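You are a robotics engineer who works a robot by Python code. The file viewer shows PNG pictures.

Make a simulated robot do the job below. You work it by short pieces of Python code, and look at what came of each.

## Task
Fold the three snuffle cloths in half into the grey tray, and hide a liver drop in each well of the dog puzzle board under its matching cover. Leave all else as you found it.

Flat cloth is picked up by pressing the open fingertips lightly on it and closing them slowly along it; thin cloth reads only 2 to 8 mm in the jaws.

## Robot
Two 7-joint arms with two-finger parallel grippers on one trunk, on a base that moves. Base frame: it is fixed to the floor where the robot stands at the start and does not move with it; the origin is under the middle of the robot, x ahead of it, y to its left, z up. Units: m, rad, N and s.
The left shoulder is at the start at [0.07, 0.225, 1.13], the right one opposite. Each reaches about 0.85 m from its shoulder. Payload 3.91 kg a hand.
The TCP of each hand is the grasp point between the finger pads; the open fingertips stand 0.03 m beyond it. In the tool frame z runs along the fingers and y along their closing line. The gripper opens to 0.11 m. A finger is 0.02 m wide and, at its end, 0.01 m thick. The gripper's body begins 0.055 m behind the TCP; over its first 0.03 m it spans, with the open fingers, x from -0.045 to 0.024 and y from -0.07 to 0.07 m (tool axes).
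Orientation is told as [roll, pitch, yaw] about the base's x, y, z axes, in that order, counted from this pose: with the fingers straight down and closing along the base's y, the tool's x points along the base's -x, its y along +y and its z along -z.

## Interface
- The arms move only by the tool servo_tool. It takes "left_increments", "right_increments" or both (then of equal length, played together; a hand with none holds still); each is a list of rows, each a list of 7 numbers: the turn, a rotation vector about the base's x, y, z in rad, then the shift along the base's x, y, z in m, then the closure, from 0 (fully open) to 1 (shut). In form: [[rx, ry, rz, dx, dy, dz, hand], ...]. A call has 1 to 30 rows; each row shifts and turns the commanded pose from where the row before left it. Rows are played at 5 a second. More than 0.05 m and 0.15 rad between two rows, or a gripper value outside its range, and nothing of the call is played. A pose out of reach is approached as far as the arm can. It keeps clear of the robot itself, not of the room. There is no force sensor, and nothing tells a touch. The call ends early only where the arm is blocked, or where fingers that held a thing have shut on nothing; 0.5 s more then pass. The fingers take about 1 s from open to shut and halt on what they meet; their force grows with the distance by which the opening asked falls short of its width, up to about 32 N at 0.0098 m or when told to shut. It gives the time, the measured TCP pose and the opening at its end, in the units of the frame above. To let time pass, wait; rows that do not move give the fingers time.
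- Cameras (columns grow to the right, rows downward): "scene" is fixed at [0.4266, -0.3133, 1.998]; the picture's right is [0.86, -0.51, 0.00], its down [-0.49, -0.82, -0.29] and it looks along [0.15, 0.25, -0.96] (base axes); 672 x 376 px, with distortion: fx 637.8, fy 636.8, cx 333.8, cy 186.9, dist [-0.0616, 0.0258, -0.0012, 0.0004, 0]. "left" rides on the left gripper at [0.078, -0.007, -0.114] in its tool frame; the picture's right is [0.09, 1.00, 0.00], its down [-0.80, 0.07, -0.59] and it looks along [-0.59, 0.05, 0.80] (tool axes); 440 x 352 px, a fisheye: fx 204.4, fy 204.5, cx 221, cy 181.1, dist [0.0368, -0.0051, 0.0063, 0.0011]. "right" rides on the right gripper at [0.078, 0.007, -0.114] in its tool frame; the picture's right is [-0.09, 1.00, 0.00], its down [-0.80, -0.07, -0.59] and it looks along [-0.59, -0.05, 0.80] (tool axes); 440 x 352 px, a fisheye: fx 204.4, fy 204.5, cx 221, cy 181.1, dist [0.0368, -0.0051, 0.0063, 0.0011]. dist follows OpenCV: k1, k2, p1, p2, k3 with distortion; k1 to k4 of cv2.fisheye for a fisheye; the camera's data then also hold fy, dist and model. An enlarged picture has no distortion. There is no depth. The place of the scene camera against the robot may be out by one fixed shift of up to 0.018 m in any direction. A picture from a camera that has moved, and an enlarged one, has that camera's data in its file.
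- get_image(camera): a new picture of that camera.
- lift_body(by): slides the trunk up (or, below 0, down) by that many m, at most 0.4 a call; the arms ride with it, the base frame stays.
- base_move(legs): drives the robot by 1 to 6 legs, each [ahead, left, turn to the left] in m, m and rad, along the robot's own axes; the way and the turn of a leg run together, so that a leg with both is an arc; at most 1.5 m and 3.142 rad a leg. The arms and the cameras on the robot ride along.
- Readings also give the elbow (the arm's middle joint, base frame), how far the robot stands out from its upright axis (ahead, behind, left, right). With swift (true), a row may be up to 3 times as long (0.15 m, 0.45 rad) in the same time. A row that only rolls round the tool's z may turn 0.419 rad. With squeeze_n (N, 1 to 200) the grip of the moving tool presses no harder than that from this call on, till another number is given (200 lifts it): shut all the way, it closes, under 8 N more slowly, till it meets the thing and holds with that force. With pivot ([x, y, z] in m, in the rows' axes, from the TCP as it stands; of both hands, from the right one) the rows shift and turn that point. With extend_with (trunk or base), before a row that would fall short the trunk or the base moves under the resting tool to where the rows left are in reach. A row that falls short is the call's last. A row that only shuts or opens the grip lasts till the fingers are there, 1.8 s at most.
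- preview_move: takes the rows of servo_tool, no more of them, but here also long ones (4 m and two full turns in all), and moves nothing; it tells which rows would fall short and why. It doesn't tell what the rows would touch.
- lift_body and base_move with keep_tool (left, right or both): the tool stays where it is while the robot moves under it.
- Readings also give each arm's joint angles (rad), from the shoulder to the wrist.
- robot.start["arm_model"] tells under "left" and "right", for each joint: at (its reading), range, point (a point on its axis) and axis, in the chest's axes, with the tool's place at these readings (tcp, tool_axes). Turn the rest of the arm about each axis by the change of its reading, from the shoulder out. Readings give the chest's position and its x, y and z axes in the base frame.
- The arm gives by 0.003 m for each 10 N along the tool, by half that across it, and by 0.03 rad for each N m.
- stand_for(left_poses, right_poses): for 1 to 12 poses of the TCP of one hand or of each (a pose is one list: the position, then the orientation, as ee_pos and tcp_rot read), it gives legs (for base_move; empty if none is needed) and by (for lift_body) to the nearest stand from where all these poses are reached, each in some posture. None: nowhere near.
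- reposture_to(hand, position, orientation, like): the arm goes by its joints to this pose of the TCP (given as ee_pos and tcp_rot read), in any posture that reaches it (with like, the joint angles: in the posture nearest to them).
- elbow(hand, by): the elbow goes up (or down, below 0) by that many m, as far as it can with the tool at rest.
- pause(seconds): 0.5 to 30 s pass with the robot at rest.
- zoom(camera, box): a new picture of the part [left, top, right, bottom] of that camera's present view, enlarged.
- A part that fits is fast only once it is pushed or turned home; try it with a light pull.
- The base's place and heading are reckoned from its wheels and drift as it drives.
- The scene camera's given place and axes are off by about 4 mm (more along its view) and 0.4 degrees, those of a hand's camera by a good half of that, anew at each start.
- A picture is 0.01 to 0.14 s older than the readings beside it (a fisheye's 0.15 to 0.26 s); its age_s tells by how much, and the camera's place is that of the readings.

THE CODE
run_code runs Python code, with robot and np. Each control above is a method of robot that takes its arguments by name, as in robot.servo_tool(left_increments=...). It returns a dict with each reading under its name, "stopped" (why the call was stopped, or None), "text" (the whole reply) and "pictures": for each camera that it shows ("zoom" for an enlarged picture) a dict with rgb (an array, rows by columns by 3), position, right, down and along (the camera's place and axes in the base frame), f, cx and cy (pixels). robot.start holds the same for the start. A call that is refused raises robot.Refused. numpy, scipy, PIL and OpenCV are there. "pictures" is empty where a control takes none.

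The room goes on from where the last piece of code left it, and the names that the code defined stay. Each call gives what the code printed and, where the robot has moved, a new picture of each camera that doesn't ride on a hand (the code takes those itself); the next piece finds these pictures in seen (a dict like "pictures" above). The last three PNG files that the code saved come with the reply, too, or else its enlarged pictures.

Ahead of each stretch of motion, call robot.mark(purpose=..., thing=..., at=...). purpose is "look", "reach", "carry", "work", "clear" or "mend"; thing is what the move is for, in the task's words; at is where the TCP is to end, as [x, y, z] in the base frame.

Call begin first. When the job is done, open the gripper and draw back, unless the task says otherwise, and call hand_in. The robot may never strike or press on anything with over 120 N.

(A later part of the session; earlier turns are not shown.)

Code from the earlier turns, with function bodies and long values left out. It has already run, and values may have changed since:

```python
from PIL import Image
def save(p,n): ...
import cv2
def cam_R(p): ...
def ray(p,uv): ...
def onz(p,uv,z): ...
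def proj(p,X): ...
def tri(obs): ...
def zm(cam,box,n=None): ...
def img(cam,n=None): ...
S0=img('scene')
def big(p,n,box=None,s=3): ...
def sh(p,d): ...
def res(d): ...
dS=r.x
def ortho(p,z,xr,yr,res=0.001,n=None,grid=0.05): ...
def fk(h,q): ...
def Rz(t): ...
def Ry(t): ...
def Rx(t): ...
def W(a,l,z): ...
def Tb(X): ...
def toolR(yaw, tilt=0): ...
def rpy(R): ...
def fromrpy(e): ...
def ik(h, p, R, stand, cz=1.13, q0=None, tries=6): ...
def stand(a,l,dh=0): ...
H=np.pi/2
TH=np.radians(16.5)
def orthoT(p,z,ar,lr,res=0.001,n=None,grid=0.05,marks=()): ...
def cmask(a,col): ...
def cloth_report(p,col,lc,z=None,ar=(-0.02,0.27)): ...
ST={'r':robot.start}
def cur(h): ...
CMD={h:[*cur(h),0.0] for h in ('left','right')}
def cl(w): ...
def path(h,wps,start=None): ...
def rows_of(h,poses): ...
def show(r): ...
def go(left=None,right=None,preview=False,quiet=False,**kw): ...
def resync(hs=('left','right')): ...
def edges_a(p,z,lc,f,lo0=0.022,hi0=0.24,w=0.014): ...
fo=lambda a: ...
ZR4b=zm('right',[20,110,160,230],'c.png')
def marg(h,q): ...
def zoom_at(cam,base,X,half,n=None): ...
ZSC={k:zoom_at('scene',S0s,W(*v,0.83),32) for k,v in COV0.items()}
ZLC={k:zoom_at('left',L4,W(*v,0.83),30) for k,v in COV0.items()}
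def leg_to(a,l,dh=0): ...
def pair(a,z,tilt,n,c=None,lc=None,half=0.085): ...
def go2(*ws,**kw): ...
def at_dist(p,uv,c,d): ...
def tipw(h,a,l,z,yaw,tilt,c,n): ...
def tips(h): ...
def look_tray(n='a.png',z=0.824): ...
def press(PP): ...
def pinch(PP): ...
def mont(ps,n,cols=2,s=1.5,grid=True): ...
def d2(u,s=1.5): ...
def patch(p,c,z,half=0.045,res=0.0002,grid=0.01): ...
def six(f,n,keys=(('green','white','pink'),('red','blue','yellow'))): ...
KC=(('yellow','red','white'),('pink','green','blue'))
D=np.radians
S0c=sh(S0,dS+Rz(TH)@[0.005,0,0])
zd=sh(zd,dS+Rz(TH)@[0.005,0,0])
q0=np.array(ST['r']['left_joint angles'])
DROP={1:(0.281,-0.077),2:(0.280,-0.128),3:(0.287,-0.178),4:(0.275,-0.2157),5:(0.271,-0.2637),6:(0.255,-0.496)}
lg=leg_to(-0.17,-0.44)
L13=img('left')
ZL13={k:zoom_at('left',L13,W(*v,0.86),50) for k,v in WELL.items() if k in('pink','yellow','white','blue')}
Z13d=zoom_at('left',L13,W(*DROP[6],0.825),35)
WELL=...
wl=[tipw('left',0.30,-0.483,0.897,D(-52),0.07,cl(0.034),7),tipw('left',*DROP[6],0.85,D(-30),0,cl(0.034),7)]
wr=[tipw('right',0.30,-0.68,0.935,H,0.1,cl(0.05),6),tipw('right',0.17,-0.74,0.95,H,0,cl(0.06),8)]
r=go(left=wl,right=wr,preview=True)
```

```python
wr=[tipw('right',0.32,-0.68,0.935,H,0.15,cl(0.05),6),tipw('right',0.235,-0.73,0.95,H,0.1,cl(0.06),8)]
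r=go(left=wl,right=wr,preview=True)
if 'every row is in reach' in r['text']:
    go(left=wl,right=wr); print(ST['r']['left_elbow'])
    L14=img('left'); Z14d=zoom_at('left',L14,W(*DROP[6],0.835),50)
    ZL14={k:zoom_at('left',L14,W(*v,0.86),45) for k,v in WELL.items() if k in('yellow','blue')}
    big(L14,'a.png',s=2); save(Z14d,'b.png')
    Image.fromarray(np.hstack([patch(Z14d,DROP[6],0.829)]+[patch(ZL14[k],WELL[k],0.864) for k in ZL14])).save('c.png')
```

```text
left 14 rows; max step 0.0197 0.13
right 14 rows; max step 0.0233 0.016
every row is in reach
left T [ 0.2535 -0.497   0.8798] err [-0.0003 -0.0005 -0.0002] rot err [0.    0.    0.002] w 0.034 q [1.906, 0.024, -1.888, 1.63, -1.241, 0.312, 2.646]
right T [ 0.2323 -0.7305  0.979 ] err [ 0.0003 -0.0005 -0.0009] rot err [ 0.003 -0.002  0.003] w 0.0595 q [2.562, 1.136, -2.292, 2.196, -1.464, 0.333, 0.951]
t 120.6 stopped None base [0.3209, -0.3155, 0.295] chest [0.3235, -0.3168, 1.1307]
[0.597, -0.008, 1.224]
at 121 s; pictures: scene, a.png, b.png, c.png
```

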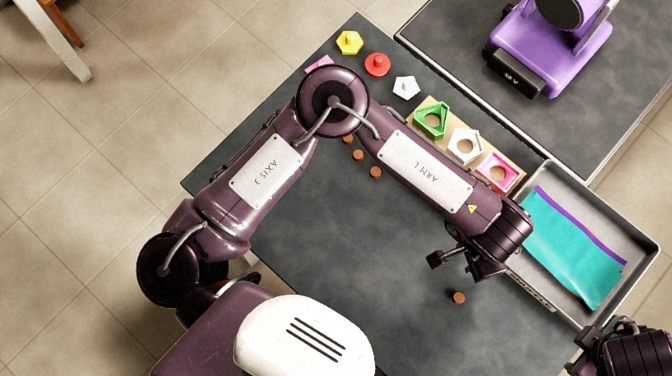

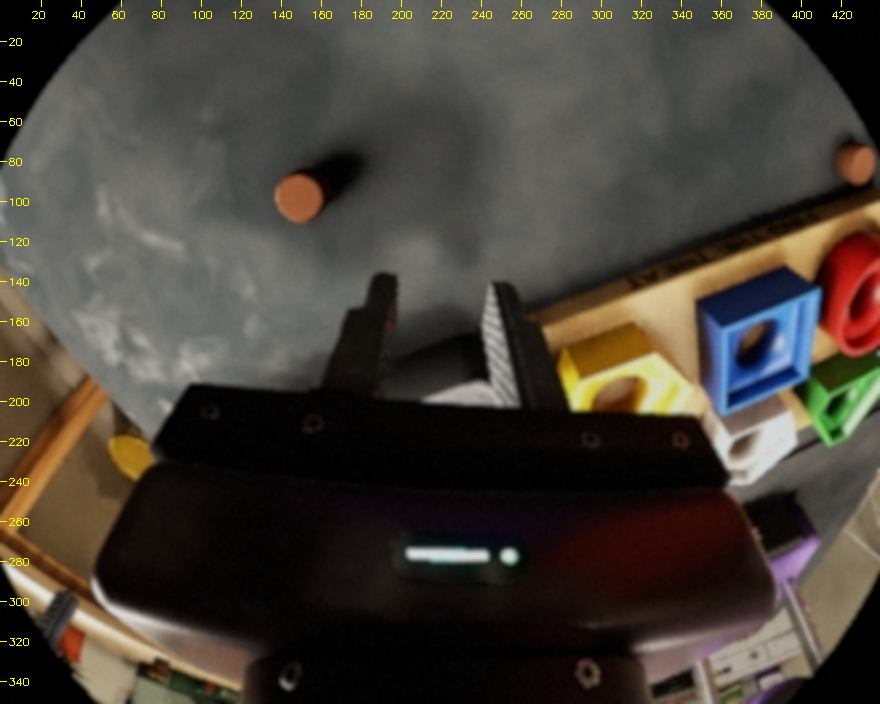

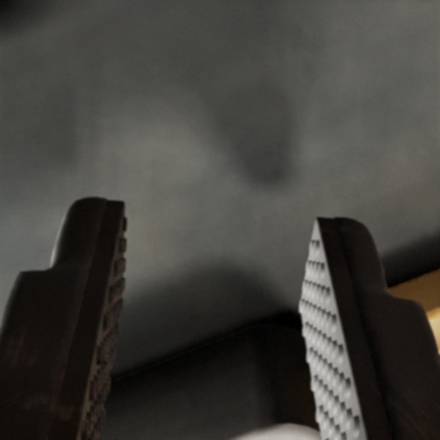

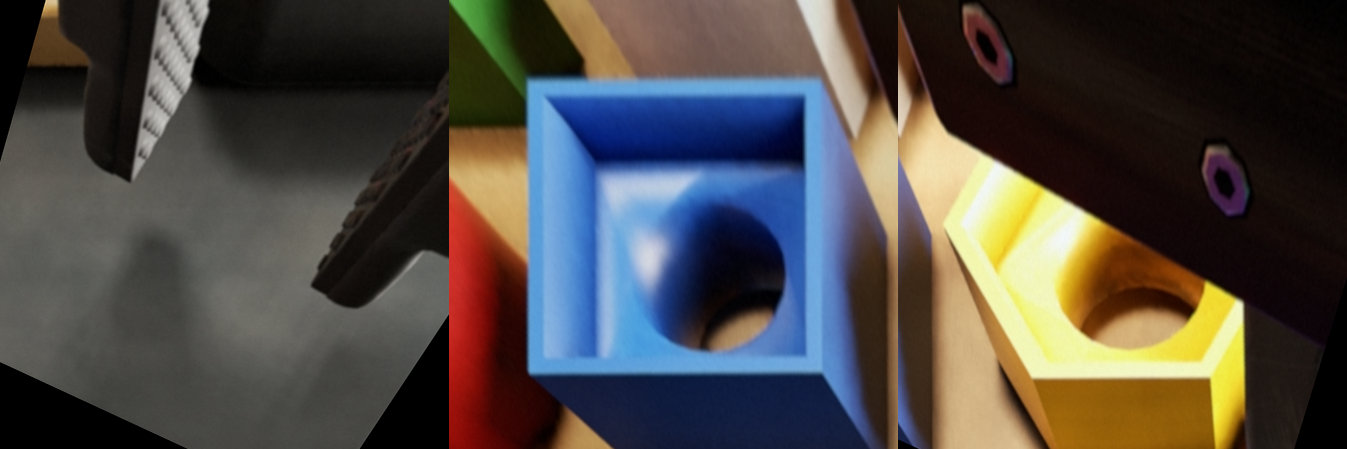

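```python
S1=img('scene'); S1c=sh(S1,dS+Rz(TH)@[0.005,0,0])
b0=orthoT(S0c,0.829,(0.15,0.54),(-0.78,0.02),0.0007)[3]; b1=orthoT(S1c,0.829,(0.15,0.54),(-0.78,0.02),0.0007)[3]
Image.fromarray(np.vstack([b0,b1])).save('a.png')
def grad(p,c,z,half=0.05,res=0.0002):
    a,As,Ls,_=orthoT(p,z,(c[0]-half,c[0]+half),(c[1]-half,c[1]+half),res,grid=0)
    f=cv2.GaussianBlur(np.sqrt(a.astype(np.float32)+4),(0,0),1.5)
    valid=cv2.erode((a.sum(2)>0).astype(np.uint8),np.ones((11,11),np.uint8))[...,None]
    ga=-cv2.Sobel(f,cv2.CV_32F,0,1)*valid; gl=-cv2.Sobel(f,cv2.CV_32F,1,0)*valid
    return a,As,Ls,ga,gl
def outline(sh_):
    if isinstance(sh_,float):
        t=np.linspace(0,2*np.pi,90,endpoint=False); N=np.c_[np.cos(t),np.sin(t)]; return N*sh_,N
    ang=np.radians([x[0] for x in sh_]); ap=np.array([x[1] for x in sh_]); N=np.c_[np.cos(ang),np.sin(ang)]; n=len(ap)
    V=[np.linalg.solve(N[[i-1,i]],ap[[i-1,i]]) for i in range(n)]; P_=[];NN=[]
    for i in range(n):
        a_,b_=V[i],V[(i+1)%n]; m=max(3,int(np.linalg.norm(b_-a_)/0.0015))
        for t in np.linspace(0.06,0.94,m): P_.append(a_+(b_-a_)*t);NN.append(N[i])
    return np.array(P_),np.array(NN)
from scipy.ndimage import map_coordinates
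from scipy.optimize import minimize
def fit(p,c,z,shape,th=0.,rng=0.004,rth=0.,scale=False):
    a,As,Ls,ga,gl=grad(p,c,z); res=As[0]-As[1]; P0,N0=outline(shape)
    def pts(x):
        R2=Rz(th+x[2])[:2,:2]; return (P0*(1+x[3]))@R2.T+np.array(c[:2])+x[:2],N0@R2.T
    def sc(x):
        P_,N=pts(x); rc=[(As[0]-P_[:,0])/res,(Ls[0]-P_[:,1])/res]
        g=np.sqrt(sum((map_coordinates(ga[...,k],rc,order=1)*N[:,0]+map_coordinates(gl[...,k],rc,order=1)*N[:,1])**2 for k in range(3)))
        return np.mean(np.minimum(g,6)**0.7)
    best=max(((sc(np.array([u,v,t,0])),u,v,t) for u in np.arange(-rng,rng+1e-9,0.0005) for v in np.arange(-rng,rng+1e-9,0.0005) for t in (np.arange(-rth,rth+1e-9,0.025) if rth else [0])))
    S_=np.array([0.001,0.001,0.03 if rth else 0,0.02 if scale else 0]); x0=np.array([*best[1:],0])
    r=minimize(lambda y:-sc(x0+y*S_),np.zeros(4),method='Nelder-Mead',options=dict(initial_simplex=np.r_[np.zeros((1,4)),np.eye(4)*0.4],xatol=0.02,fatol=1e-4))
    x=x0+r.x*S_; b=(255*(a/255.)**0.75).astype(np.uint8)
    for q in pts(x)[0]: cv2.circle(b,(int(round((Ls[0]-q[1])/res)),int(round((As[0]-q[0])/res))),1,(0,0,0),-1)
    return dict(c=np.array(c[:2])+x[:2],th=np.degrees(th+x[2]),s=1+x[3],score=-r.fun,im=b[30:470,30:470])
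def rep(n,f): print(n,f['c'].round(4),'th %.1f s %.3f score %.2f'%(f['th'],f['s'],f['score']))
c=Tb(onz(L14,(149,98),0.829)); print(c,Tb(onz(S1c,(459,297),0.829)))
Z14d=zoom_at('left',L14,W(*c),36); f=fit(Z14d,c,0.829,0.01,scale=True); rep('d6',f)
RIM={'red':0.0325,'blue':[(a,0.0293) for a in (0,90,180,270)],'yellow':[(a,0.031) for a in range(0,360,60)],'white':[(a,0.030) for a in range(36,360,72)],'pink':[(0,0.0257),(90,0.0353),(180,0.0257),(270,0.0353)],'green':[(a,0.0372 if a%120==0 else 0.0272) for a in range(0,360,60)]}
ims=[f['im']]
for k in ('blue','red','green'):
    z=zoom_at('left',L14,W(*WELL[k],0.86),36); g=fit(z,WELL[k],0.8645,RIM[k],rth=0.025,scale=True,rng=0.006); rep(k,g); ims.append(g['im']); ZL14[k]=z
Image.fromarray(np.vstack([np.hstack(ims[:2]),np.hstack(ims[2:])])).save('b.png')
```

```text
[ 0.1906 -0.5345  0.829 ] [ 0.1946 -0.5332  0.829 ]
d6 [ 0.1917 -0.5351] th 0.0 s 1.022 score 3.33
blue [ 0.3345 -0.3582] th -0.0 s 1.000 score 3.08
red [ 0.334  -0.2779] th 1.2 s 1.007 score 1.88
green [ 0.416 -0.279] th 2.1 s 1.001 score 2.65
at 121 s; pictures: a.png, b.png
```

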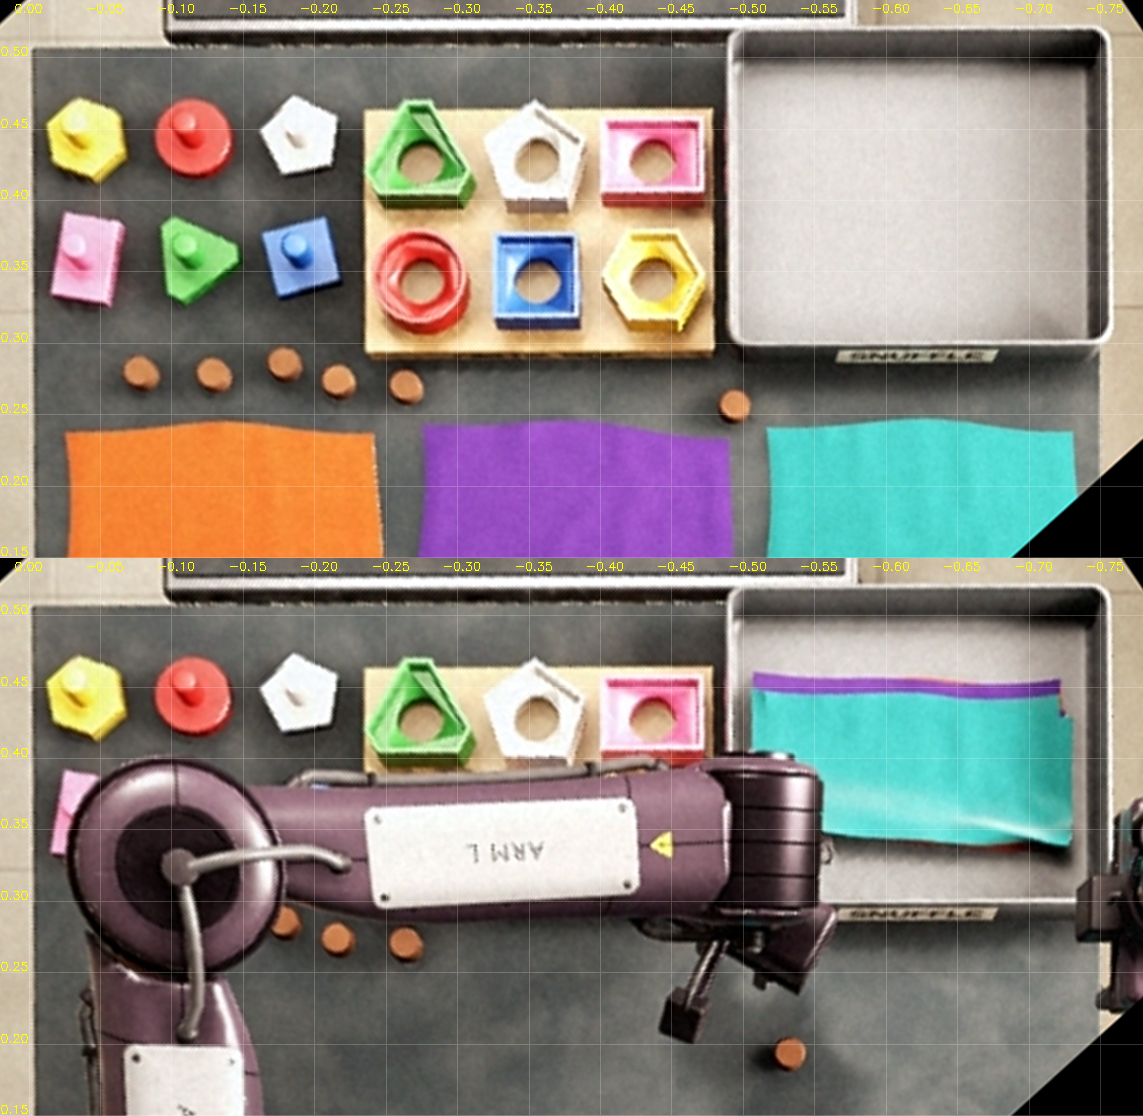

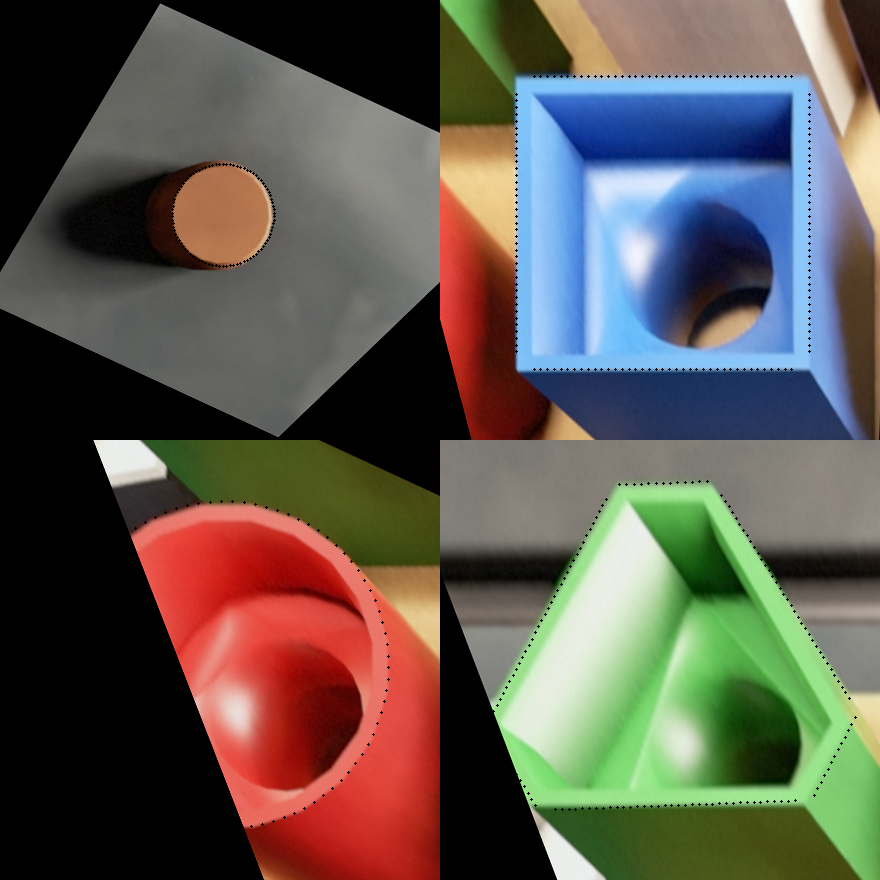

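```python
DROP[6]=(0.1917,-0.5351); ZG=0.8215
robot.mark(purpose='reach',thing='liver drop',at=list(map(float,W(*DROP[6],ZG+0.03))))
go(left=[tipw('left',*DROP[6],0.845,D(-42),0,cl(0.034),5)],quiet=True)
def see_drop(c,rng=0.004):
    Lc=img('left'); z=zoom_at('left',Lc,W(c[0],c[1],0.829),45); f=fit(z,c,0.829,0.01,rng=rng); rep('drop',f); return f
f=see_drop(DROP[6]); ims=[f['im']]
if f['score']>2.2 and np.linalg.norm(f['c']-DROP[6])<0.004:
    go(left=[tipw('left',*f['c'],ZG,D(-42),0,None,4)],quiet=True)
    go(left=[(None,None,1.0,1)],squeeze_n=6)
    z=zm('left',[170,100,280,200]); ims.append(z['rgb'])
    g=fit(z,f['c'],0.829,0.01); rep('held',g); print(tips('left')); ims.append(g['im'])
Image.fromarray(np.hstack(ims)).save('a.png')
```

```text
drop [ 0.1919 -0.5344] th 0.0 s 1.000 score 3.12
left T [ 0.1921 -0.5345  0.8515] err [ 0.0002 -0.0001  0.    ] rot err [0.004 0.001 0.   ] w 0.0205 q [1.868, -0.099, -1.88, 1.702, -1.199, 0.244, 2.634]
right T [ 0.2323 -0.7306  0.9791] err [ 0.0003 -0.0006 -0.0008] rot err [ 0.001 -0.003  0.003] w 0.0595 q [2.56, 1.134, -2.292, 2.194, -1.463, 0.333, 0.951]
t 124.9 stopped None base [0.3209, -0.3155, 0.295] chest [0.3233, -0.317, 1.1308]
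held [ 0.1919 -0.5349] th 0.0 s 1.000 score 2.60
[ 0.1921 -0.5344  0.8215]
at 125 s; pictures: scene, a.png
```

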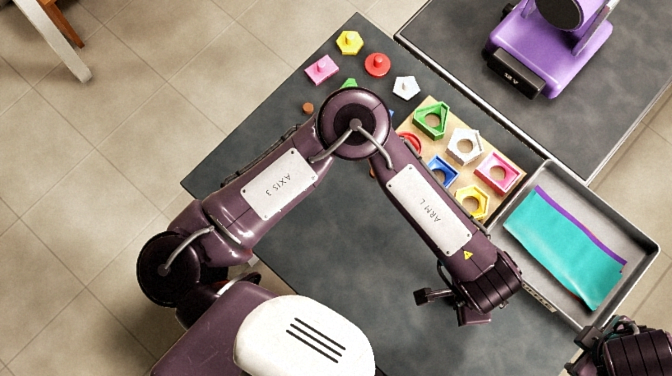

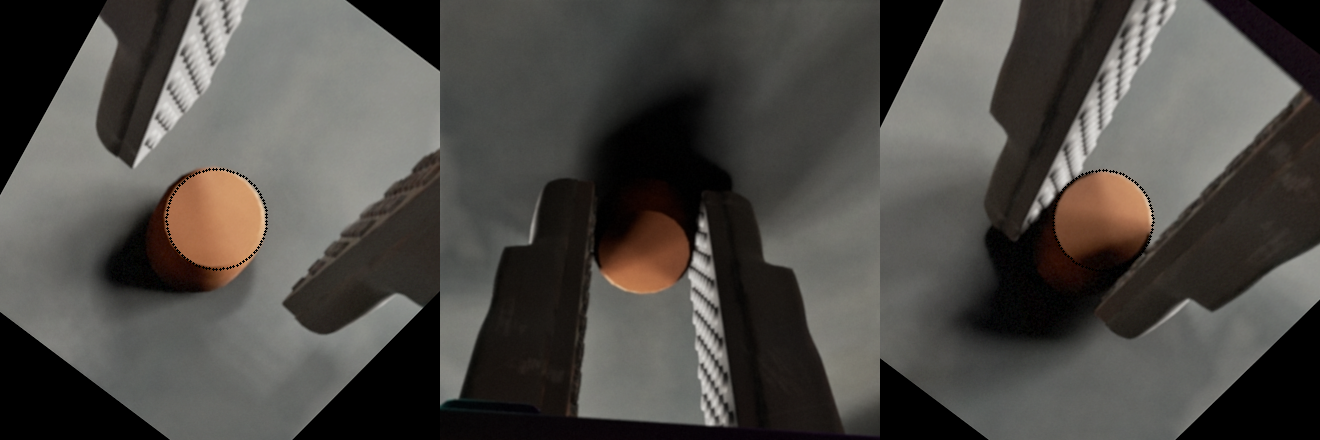

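```python
def held_off(g): return g['c']-tips('left')[:2]
def carry_drop(k,yaw0,yaw1,off,n_mid):
    s=tips('left'); o=Rz(D(yaw1-yaw0))[:2,:2]@off; t=np.array(WELL[k])-o; d=t-s[:2]; u=d/np.linalg.norm(d)
    robot.mark(purpose='carry',thing='liver drop into the %s well'%k,at=list(map(float,W(*t,0.896))))
    w=[tipw('left',*(s[:2]+u*0.002),0.845,D(yaw0),0,None,2),tipw('left',*(s[:2]+u*0.016),0.879,D(yaw0+(yaw1-yaw0)*0.15),0,None,2),
       tipw('left',*(t-u*0.012),0.885,D(yaw1),0,None,n_mid),tipw('left',*t,0.866,D(yaw1),0,None,4)]
    go(left=w,quiet=True); print('at',tips('left'),'target',t,'w',ST['r']['left_width'],ST['r']['left_joint angles'])
    z=zm('left',[155,85,290,205]); g=fit(z,tips('left'),0.8735,0.01); e=fit(z,WELL[k],0.8645,RIM[k],rng=0.003); rep('held',g); rep('well',e)
    return z,g,e
def release_drop(k):
    robot.mark(purpose='clear',thing='liver drop',at=list(map(float,CMD['left'][0])))
    go(left=[(None,None,cl(0.03),1)],quiet=True); print('w',ST['r']['left_width'])
    return zm('left',[155,85,290,205])
z,g,e=carry_drop('pink',-42,-50,held_off(g)*0.5,8)
ims=[z['rgb'],e['im']]
if ST['r']['left_width']>0.017 and np.linalg.norm(g['c']-e['c'])<0.003: ims.append(release_drop('pink')['rgb'])
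Image.fromarray(np.hstack(ims)).save('a.png')
```

```text
at [ 0.4184 -0.4387  0.8657] target [ 0.418  -0.4382] w 0.0205 [1.939, -0.099, -2.22, 1.018, -1.152, 0.656, 1.829]
held [ 0.418  -0.4388] th 0.0 s 1.000 score 2.62
well [ 0.4167 -0.4367] th 0.0 s 1.000 score 2.60
w 0.0305
at 129 s; pictures: scene, a.png
```

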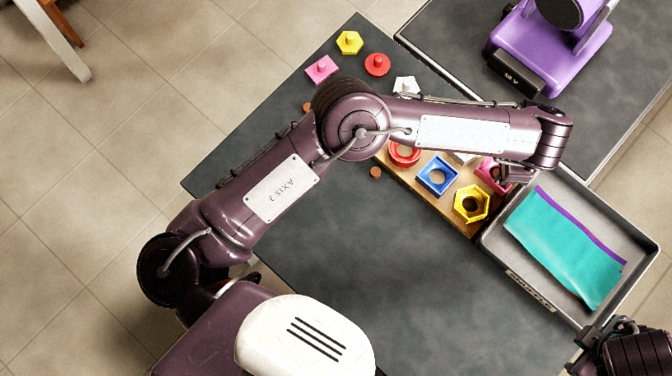

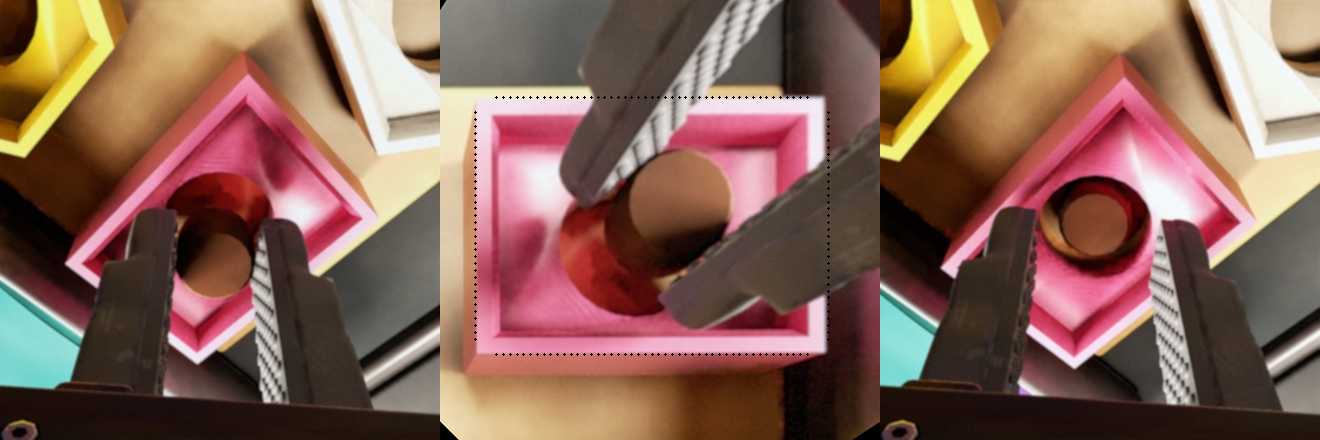

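```python
z=zm('left',[155,85,290,205])
for zz in (0.846,0.85,0.854):
    g=fit(z,WELL['pink'],zz,0.01,rng=0.006,scale=True); rep('top at %.3f'%zz,g)
for zz in (0.862,0.8645): rep('rim %.4f'%zz,fit(z,WELL['pink'],zz,RIM['pink'],rng=0.003,scale=True,rth=0.025))
rep('hole',fit(z,WELL['pink'],0.857,0.015,rng=0.003,scale=True))
import time
def fetch_drop(i,yaw0,yaw1,n_mid):
    s=tips('left'); t=np.array(DROP[i]); d=t-s[:2]; u=d/np.linalg.norm(d)
    robot.mark(purpose='reach',thing='liver drop',at=list(map(float,W(*t,ZG+0.03))))
    w=[tipw('left',*(s[:2]+u*0.006),0.882,D(yaw0),0,cl(0.034),2),tipw('left',*(t-u*0.008),0.876,D(yaw1),0,None,n_mid),tipw('left',*t,0.845,D(yaw1),0,None,3)]
    go(left=w,quiet=True); time.sleep(0.25); print(ST['r']['left_joint angles'])
    f=see_drop(t); ims=[f['im']]
    if not(f['score']>2.0 and np.linalg.norm(f['c']-t)<0.0038): return None,ims
    go(left=[tipw('left',*f['c'],ZG,D(yaw1),0,None,4)],quiet=True)
    go(left=[(None,None,1.0,1)],squeeze_n=6,quiet=True); print('w',ST['r']['left_width'],tips('left'))
    z=zm('left',[170,100,280,200]); g=fit(z,f['c'],0.829,0.01); rep('held',g); ims.append(g['im'])
    return (g if 0.018<ST['r']['left_width']<0.023 else None),ims
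g,ims=fetch_drop(5,-50,-15,8)
Image.fromarray(np.hstack(ims)).save('a.png')
```

```text
top at 0.846 [ 0.419  -0.4398] th 0.0 s 1.008 score 3.31
top at 0.850 [ 0.4176 -0.4385] th 0.0 s 0.982 score 3.32
top at 0.854 [ 0.4162 -0.4371] th 0.0 s 0.957 score 3.32
rim 0.8620 [ 0.4207 -0.438 ] th 0.0 s 1.009 score 2.69
rim 0.8645 [ 0.4198 -0.4372] th 0.0 s 0.997 score 2.69
hole [ 0.415  -0.4359] th 0.0 s 0.988 score 3.19
[2.028, 0.7, -2.105, 1.974, -1.229, 0.229, 2.525]
drop [ 0.2674 -0.264 ] th 0.0 s 1.000 score 3.10
w 0.0205 [ 0.2678 -0.2636  0.8216]
held [ 0.2713 -0.2652] th 0.0 s 1.000 score 2.51
at 135 s; pictures: scene, a.png
```

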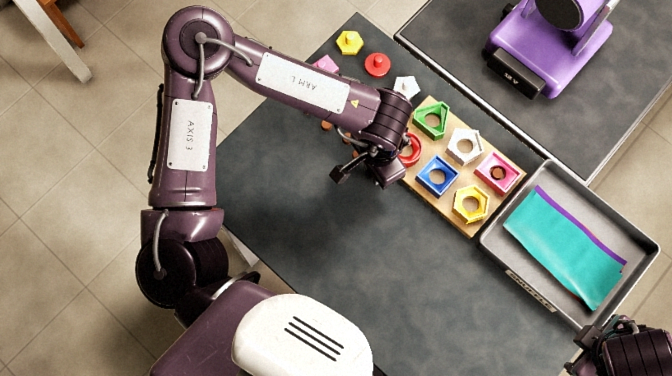

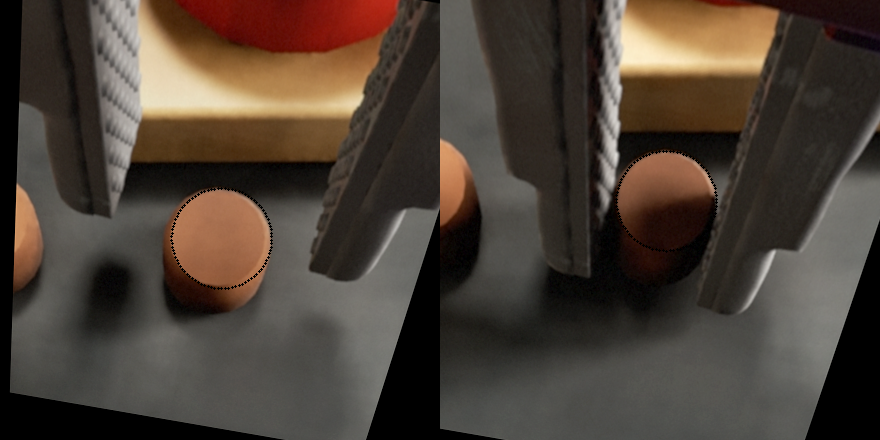

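```python
_outline=outline
def outline(s):
    if isinstance(s,tuple):
        a,b=_outline(s[0]),_outline(s[1]); return np.r_[a[0],b[0]],np.r_[a[1],b[1]]
    return _outline(s)
def shrink(s,d): return s-d if isinstance(s,float) else [(a,r_-d) for a,r_ in s]
RIM2={k:(v,shrink(v,0.0032)) for k,v in RIM.items()}
def carry_drop(k,yaw0,yaw1,off,n_mid):
    s=tips('left'); o=Rz(D(yaw1-yaw0))[:2,:2]@off; t=np.array(WELL[k])-o; d=t-s[:2]; u=d/np.linalg.norm(d)
    robot.mark(purpose='carry',thing='liver drop into the %s well'%k,at=list(map(float,W(*t,0.896))))
    w=[tipw('left',*(s[:2]+u*0.001),0.846,D(yaw0),0,None,2),tipw('left',*(s[:2]+u*0.012),0.879,D(yaw0+(yaw1-yaw0)*0.15),0,None,2),
       tipw('left',*(t-u*0.01),0.884,D(yaw1),0,None,n_mid),tipw('left',*t,0.866,D(yaw1),0,None,4)]
    go(left=w,quiet=True); print('at',tips('left'),'target',t,'w',ST['r']['left_width'],ST['r']['left_joint angles'])
    z=zm('left',[155,85,290,205]); g=fit(z,np.r_[tips('left')[:2]+o],0.8735,0.01); e=fit(z,WELL[k],0.864,RIM2[k],rng=0.003); rep('held',g); rep('well',e)
    ims=[e['im']]
    ok=ST['r']['left_width']>0.017 and ST['r']['stopped'] is None and np.linalg.norm(g['c']-e['c'])<0.0035
    if ok:
        z=release_drop(k); ims.append(z['rgb'])
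        e=fit(z,WELL[k],0.864,RIM2[k],rng=0.003,rth=0.025,scale=True); rep('well at rest',e); WM[k]=e
        rep('drop in well',fit(z,WELL[k],0.847,0.01,rng=0.006,scale=True))
    return ok,ims
WM={'pink':fit(z if False else zoom_at('scene',S1c,W(*WELL['pink'],0.86),32),WELL['pink'],0.864,RIM2['pink'])} if False else {}
ok,ims=carry_drop('yellow',-15,-40,held_off(g),6)
Image.fromarray(np.hstack(ims)).save('a.png')
```

```text
at [ 0.3323 -0.4356  0.8657] target [ 0.3325 -0.4356] w 0.0205 [1.976, 0.117, -2.026, 1.484, -1.199, 0.433, 2.224]
held [ 0.3344 -0.438 ] th 0.0 s 1.000 score 2.59
well [ 0.3342 -0.4381] th 0.0 s 1.000 score 2.21
w 0.0305
well at rest [ 0.3351 -0.4382] th 0.5 s 0.999 score 2.46
drop in well [ 0.3357 -0.4386] th 0.0 s 0.985 score 3.51
at 139 s; pictures: scene, a.png
```

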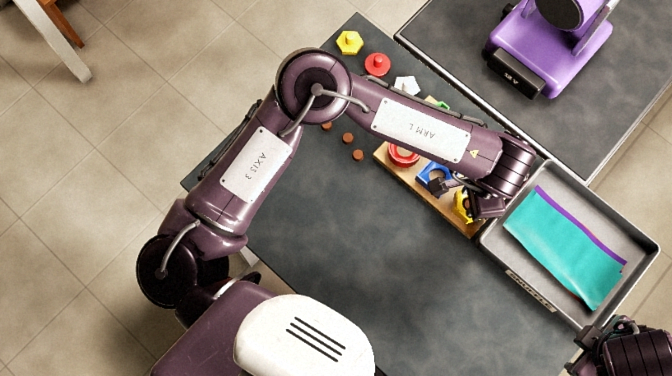

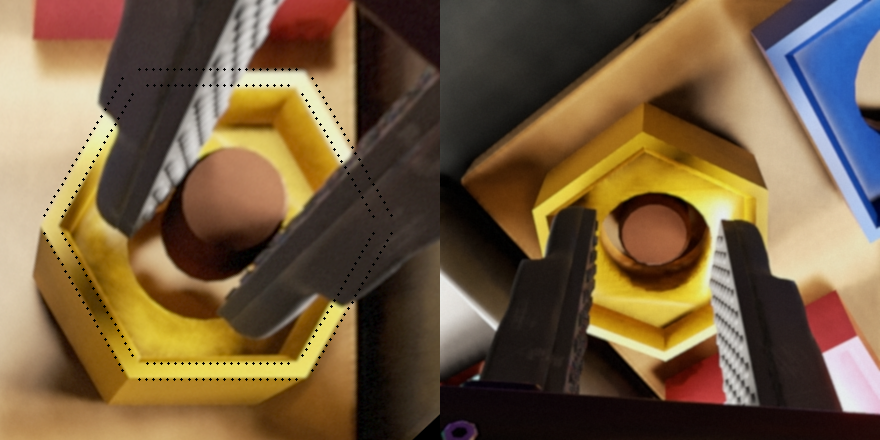

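```python
def fetch_drop(i,yaw0,yaw1,n_mid):
    t=np.array(DROP[i]); f0=see_drop(t,0.005)
    s=tips('left'); d=t-s[:2]; u=d/np.linalg.norm(d)
    if f0['score']<1.8: return None,[f0['im']]
    robot.mark(purpose='reach',thing='liver drop',at=list(map(float,W(*t,ZG+0.03))))
    w=[tipw('left',*(s[:2]+u*0.006),0.882,D(yaw0),0,cl(0.034),2),tipw('left',*(t-u*0.008),0.876,D(yaw1),0,None,n_mid),tipw('left',*t,0.842,D(yaw1),0,None,3),tipw('left',*t,ZG,D(yaw1),0,None,3)]
    r=go(left=w,quiet=True); print(tips('left'),r['left_joint angles'])
    f=see_drop(t,0.005); ims=[f['im']]
    if r['stopped'] or not(f['score']>2.0 and np.linalg.norm(f['c']-t)<0.0048): return None,ims
    go(left=[(None,None,1.0,1)],squeeze_n=6,quiet=True); print('w',ST['r']['left_width'],tips('left'))
    z=zm('left',[170,100,280,200]); g=fit(z,t,0.829,0.01); rep('held',g); ims=[g['im']]
    return (g if 0.018<ST['r']['left_width']<0.023 else None),ims
g,ims=fetch_drop(4,-40,-68,7)
if g is not None:
    ok,i2=carry_drop('white',-68,-68,held_off(g),6); ims+=i2
Image.fromarray(np.hstack(ims)).save('a.png')
```

```text
drop [ 0.2736 -0.2144] th 0.0 s 1.000 score 1.18
at 139 s; pictures: a.png
```

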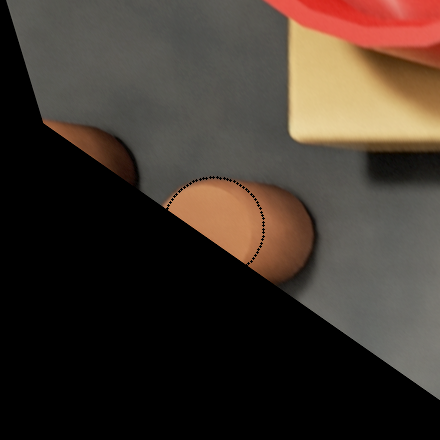

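```python
def fetch_drop(i,yaw0,yaw1,n_mid):
    t=np.array(DROP[i]); s=tips('left'); d=t-s[:2]; u=d/np.linalg.norm(d)
    robot.mark(purpose='reach',thing='liver drop',at=list(map(float,W(*t,ZG+0.03))))
    w=[tipw('left',*(s[:2]+u*0.006),0.882,D(yaw0),0,cl(0.034),2),tipw('left',*(t-u*0.008),0.876,D(yaw1),0,None,n_mid),tipw('left',*t,0.842,D(yaw1),0,None,3),tipw('left',*t,ZG,D(yaw1),0,None,3)]
    r=go(left=w,quiet=True); print(tips('left'),r['left_joint angles'])
    f=see_drop(t,0.005); ims=[f['im']]
    if r['stopped'] or not(f['score']>2.0 and np.linalg.norm(f['c']-t)<0.0048): return None,ims
    go(left=[(None,None,1.0,1)],squeeze_n=6,quiet=True); print('w',ST['r']['left_width'],tips('left'))
    z=zm('left',[170,100,280,200]); g=fit(z,t,0.829,0.01); rep('held',g); ims=[g['im']]
    return (g if 0.018<ST['r']['left_width']<0.023 else None),ims
g,ims=fetch_drop(4,-40,-68,7)
if g is not None:
    ok,i2=carry_drop('white',-68,-68,held_off(g),6); ims+=i2
Image.fromarray(np.hstack(ims)).save('a.png')
```

```text
[ 0.2749 -0.2149  0.8212] [2.051, 0.799, -2.225, 1.957, -1.176, 0.197, 1.468]
drop [ 0.274  -0.2153] th 0.0 s 1.000 score 3.28
w 0.0205 [ 0.2749 -0.2151  0.8215]
held [ 0.2747 -0.2158] th 0.0 s 1.000 score 3.11
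at [ 0.4183 -0.3568  0.8653] target [ 0.418  -0.3569] w 0.0205 [1.936, 0.15, -2.147, 1.178, -1.22, 0.524, 1.398]
held [ 0.4179 -0.3567] th 0.0 s 1.000 score 3.19
well [ 0.4177 -0.3565] th 0.0 s 1.000 score 2.00
w 0.0305
well at rest [ 0.4177 -0.3569] th 0.8 s 0.997 score 2.28
drop in well [ 0.4192 -0.3581] th 0.0 s 1.001 score 3.25
at 148 s; pictures: scene, a.png
```

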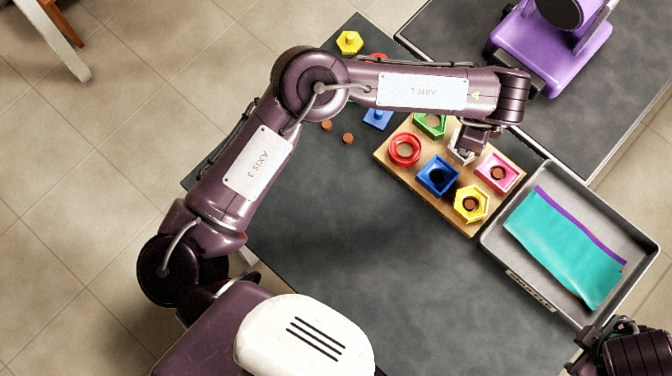

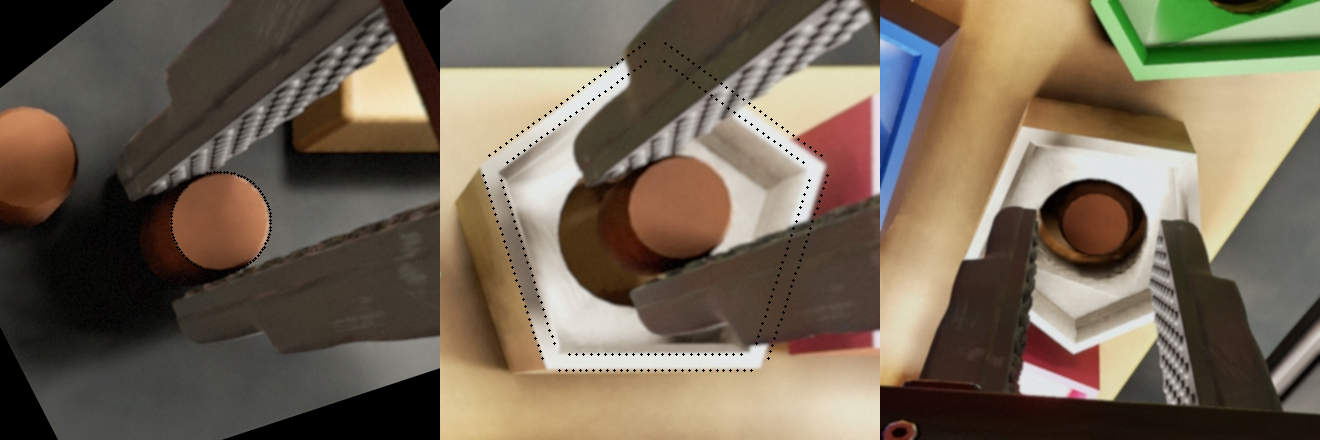

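```python
rowsim=[]
for i,k,n1,n2 in ((3,'blue',7,6),(2,'green',7,6)):
    g,ims=fetch_drop(i,-68,-68,n1); ok=False
    if g is not None:
        ok,i2=carry_drop(k,-68,-68,held_off(g),n2); ims+=i2
    while len(ims)<3: ims.append(np.zeros_like(ims[0]))
    rowsim.append(np.hstack(ims))
    if not ok: break
Image.fromarray(np.vstack(rowsim)).save('a.png')
```

```text
[ 0.2873 -0.1777  0.8213] [2.061, 0.869, -2.253, 1.901, -1.194, 0.195, 1.342]
drop [ 0.2872 -0.1783] th 0.0 s 1.000 score 3.25
w 0.0205 [ 0.2873 -0.1783  0.8216]
held [ 0.2867 -0.1782] th 0.0 s 1.000 score 3.06
at [ 0.336  -0.3586  0.8652] target [ 0.3356 -0.3578] w 0.0205 [1.991, 0.333, -2.049, 1.611, -1.22, 0.38, 1.63]
held [ 0.3358 -0.3579] th 0.0 s 1.000 score 3.24
well [ 0.3365 -0.3578] th 0.0 s 1.000 score 2.75
w 0.0305
well at rest [ 0.3359 -0.3578] th -0.0 s 1.008 score 2.56
drop in well [ 0.3358 -0.3589] th 0.0 s 1.012 score 3.33
[ 0.2805 -0.1277  0.8214] [2.112, 0.995, -2.313, 1.888, -1.223, 0.185, 1.199]
drop [ 0.2803 -0.129 ] th 0.0 s 1.000 score 3.29
w 0.0208 [ 0.2802 -0.1279  0.8219]
held [ 0.2801 -0.1282] th 0.0 s 1.000 score 3.07
at [ 0.4187 -0.2767  0.8654] target [ 0.4179 -0.2768] w 0.0208 [1.941, 0.349, -2.14, 1.255, -1.258, 0.464, 1.26]
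held [ 0.4182 -0.2769] th 0.0 s 1.000 score 3.24
well [ 0.4175 -0.277 ] th 0.0 s 1.000 score 2.29
w 0.0297
well at rest [ 0.4176 -0.2771] th -0.0 s 0.994 score 2.29
drop in well [ 0.4206 -0.2724] th 0.0 s 1.005 score 1.77
at 168 s; pictures: scene, a.png
```

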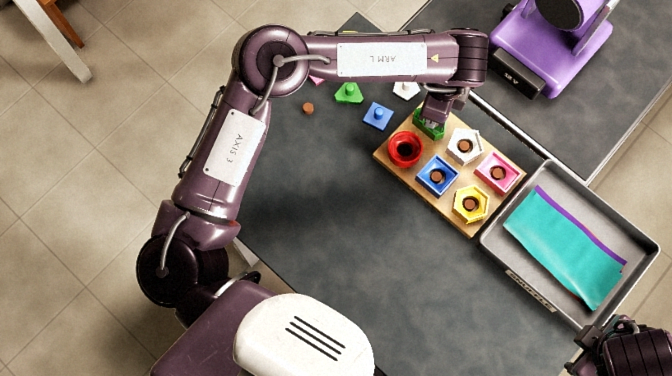

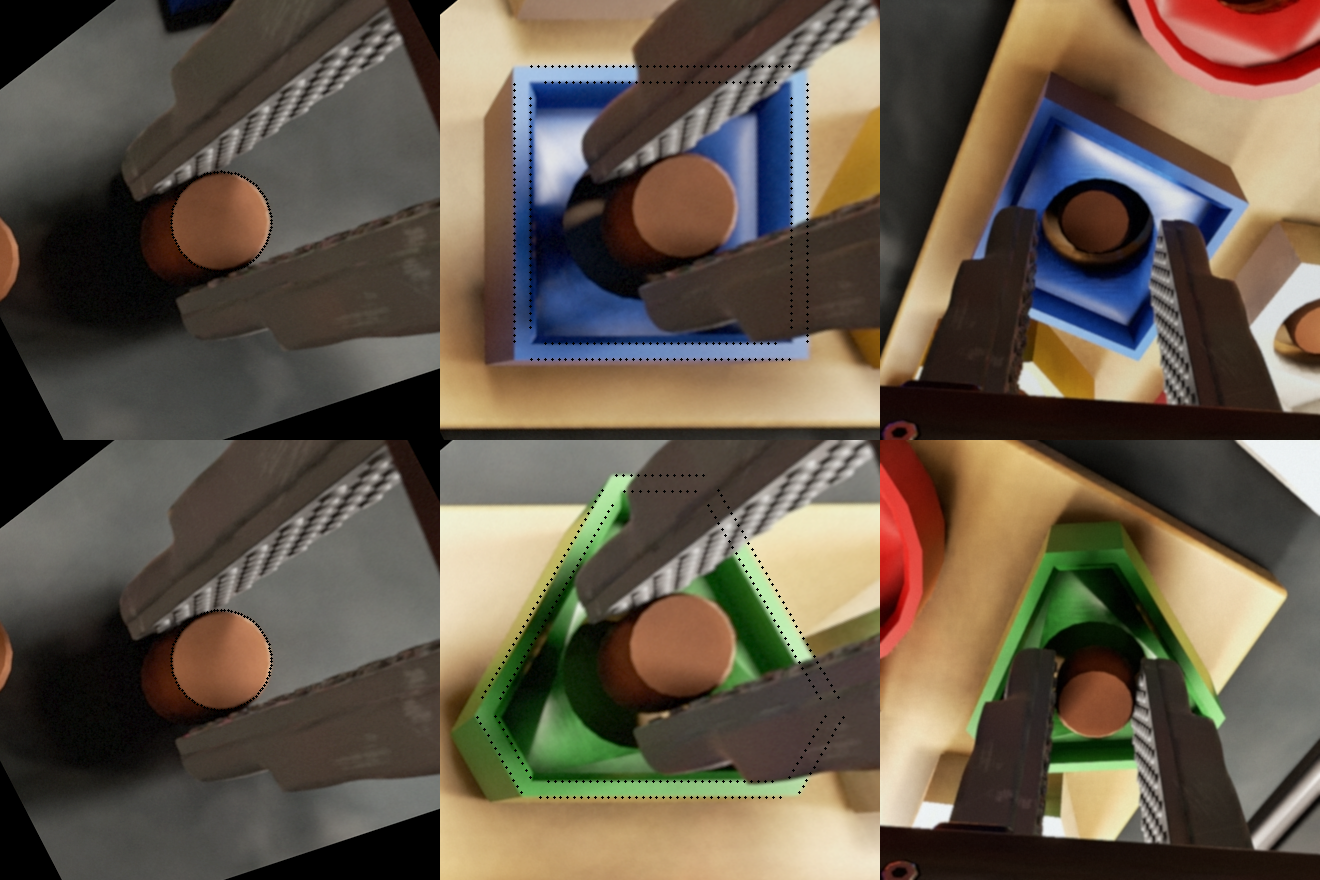

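```python
z=zm('left',[155,85,290,205],'a.png')
e=fit(z,WELL['green'],0.864,RIM2['green'],rng=0.003,rth=0.025,scale=True); rep('well',e); WM['green']=e
rep('drop in well',fit(z,WELL['green'],0.847,0.01,rng=0.006,scale=True))
```

```text
well [ 0.4176 -0.2772] th -0.0 s 0.994 score 2.26
drop in well [ 0.4207 -0.2723] th 0.0 s 0.996 score 1.73
at 168 s; pictures: a.png
```

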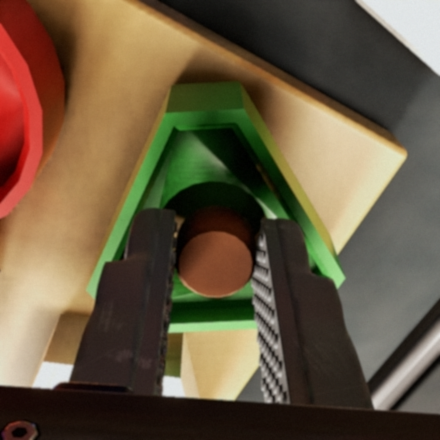

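```python
g,ims=fetch_drop(1,-68,-68,8); ok=False
if g is not None:
    ok,i2=carry_drop('red',-68,-68,held_off(g),6); ims+=i2
Image.fromarray(np.hstack(ims)).save('a.png')
Lc=img('left'); big(Lc,'b.png',s=2)
```

```text
[ 0.2818 -0.0774  0.8218] [2.138, 1.096, -2.342, 1.815, -1.26, 0.182, 1.03]
drop [ 0.2822 -0.078 ] th 0.0 s 1.000 score 3.34
w 0.0205 [ 0.2821 -0.0774  0.8217]
held [ 0.2815 -0.0771] th 0.0 s 1.000 score 3.03
at [ 0.336  -0.2776  0.8664] target [ 0.3356 -0.2773] w 0.0205 [2.011, 0.553, -2.079, 1.691, -1.26, 0.335, 1.475]
held [ 0.3357 -0.2769] th 0.0 s 1.000 score 3.22
well [ 0.3355 -0.2768] th 0.0 s 1.000 score 2.31
w 0.0305
well at rest [ 0.3357 -0.2775] th 1.1 s 1.001 score 2.35
drop in well [ 0.3358 -0.2776] th 0.0 s 1.013 score 3.38
at 178 s; pictures: scene, a.png, b.png
```

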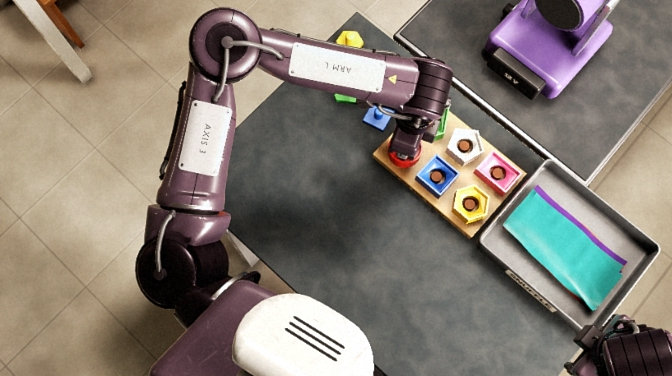

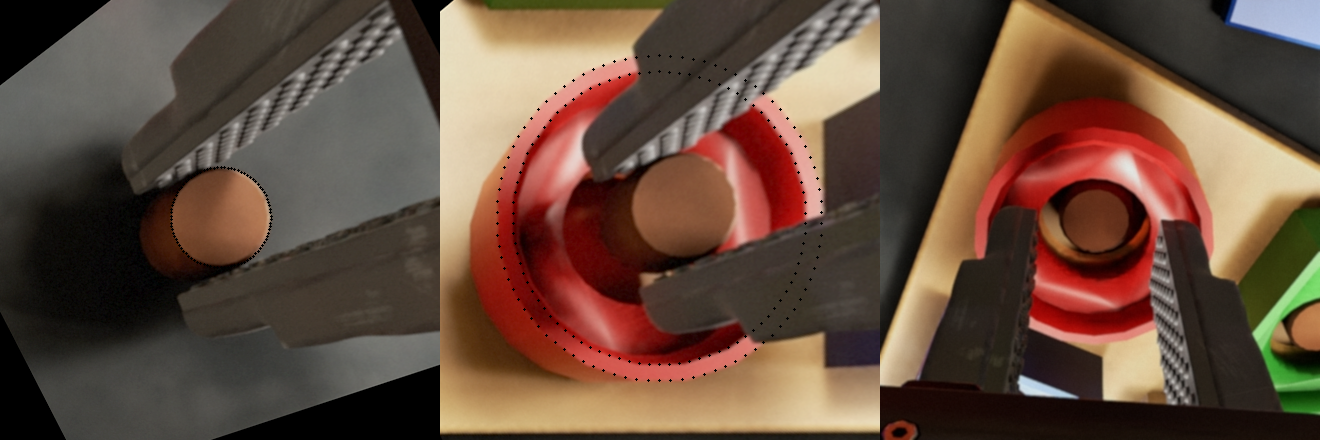

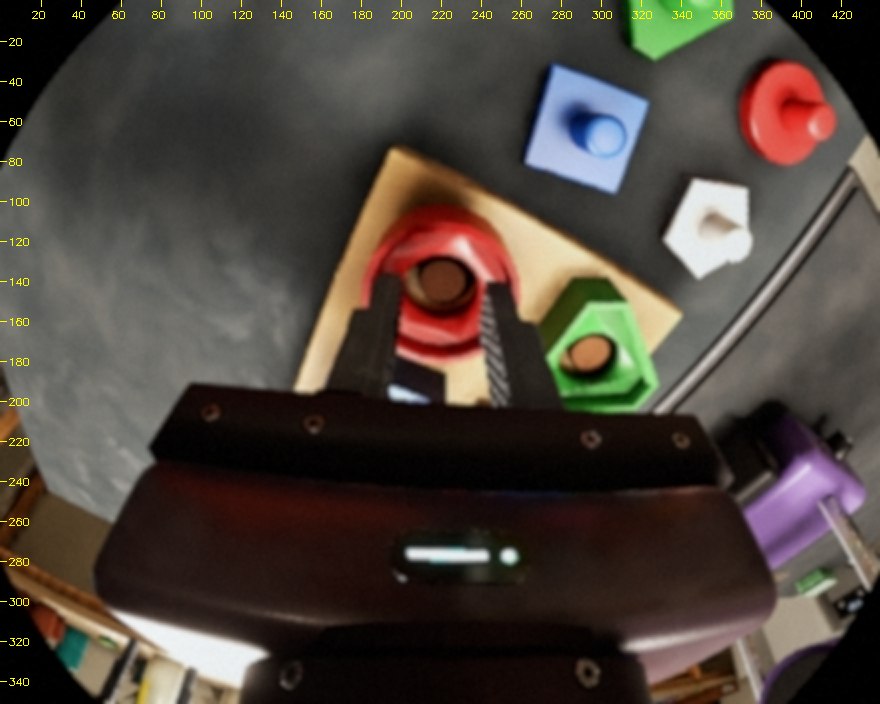

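```python
TOP={k:shrink(v,0.0063) for k,v in RIM.items()}
TH0={'pink':80.1,'green':35.8,'blue':13.9,'yellow':-19.2,'white':10.1,'red':0.}
COV={'pink':(0.363,-0.038),'green':(0.3635,-0.1147),'blue':(0.3625,-0.1906),'yellow':(0.449,-0.038),'red':(0.449,-0.115),'white':(0.449,-0.19)}
ims={};ims2={}
for k in COV:
    f=fit(ZLC[k],COV[k],0.8268,TOP[k],th=D(TH0[k]),rth=0.05 if k!='red' else 0,scale=True); rep(k+' L0',f); ims[k]=f['im']
    f=fit(sh(ZSC[k],dS+Rz(TH)@[0.005,0,0]),COV[k],0.8268,TOP[k],th=D(TH0[k]),rth=0.05 if k!='red' else 0,scale=True); rep(k+' S',f)
    if k in ('blue','white','red'):
        f=fit(zoom_at('left',Lc,W(*COV[k],0.83),45),COV[k],0.8268,TOP[k],th=D(TH0[k]),rth=0.05 if k!='red' else 0,scale=True); rep(k+' now',f); ims[k]=f['im']
six(lambda k:ims[k],'a.png',KC)
z=zoom_at('left',Lc,W(*WELL['green'],0.855),35); rep('green drop',fit(z,WELL['green'],0.847,0.01,rng=0.006,scale=True))
for k in WM: rep(k,WM[k])
```

```text
pink L0 [ 0.364  -0.0384] th 79.8 s 1.020 score 3.51
pink S [ 0.3608 -0.0399] th 80.2 s 0.997 score 3.50
green L0 [ 0.3631 -0.1143] th 34.8 s 1.011 score 3.18
green S [ 0.3606 -0.1154] th 35.1 s 0.992 score 3.51
blue L0 [ 0.363  -0.1907] th 14.0 s 1.031 score 3.22
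blue S [ 0.361  -0.1911] th 13.9 s 1.000 score 3.51
blue now [ 0.3625 -0.1886] th 13.9 s 1.000 score 3.51
yellow L0 [ 0.4489 -0.0387] th -20.7 s 1.007 score 3.16
yellow S [ 0.445  -0.0392] th -19.2 s 1.001 score 3.51
red L0 [ 0.4488 -0.1147] th 0.0 s 1.016 score 3.15
red S [ 0.4454 -0.1148] th 0.0 s 0.998 score 3.50
red now [ 0.4473 -0.1116] th 0.0 s 1.021 score 2.93
white L0 [ 0.4486 -0.191 ] th 8.7 s 1.020 score 3.27
white S [ 0.446  -0.1905] th 10.1 s 0.998 score 3.03
white now [ 0.4478 -0.1886] th 9.5 s 1.032 score 3.12
green drop [ 0.4208 -0.2765] th 0.0 s 1.000 score 3.51
yellow [ 0.3351 -0.4382] th 0.5 s 0.999 score 2.46
white [ 0.4177 -0.3569] th 0.8 s 0.997 score 2.28
blue [ 0.3359 -0.3578] th -0.0 s 1.008 score 2.56
green [ 0.4176 -0.2772] th -0.0 s 0.994 score 2.26
red [ 0.3357 -0.2775] th 1.1 s 1.001 score 2.35
at 178 s; pictures: a.png
```

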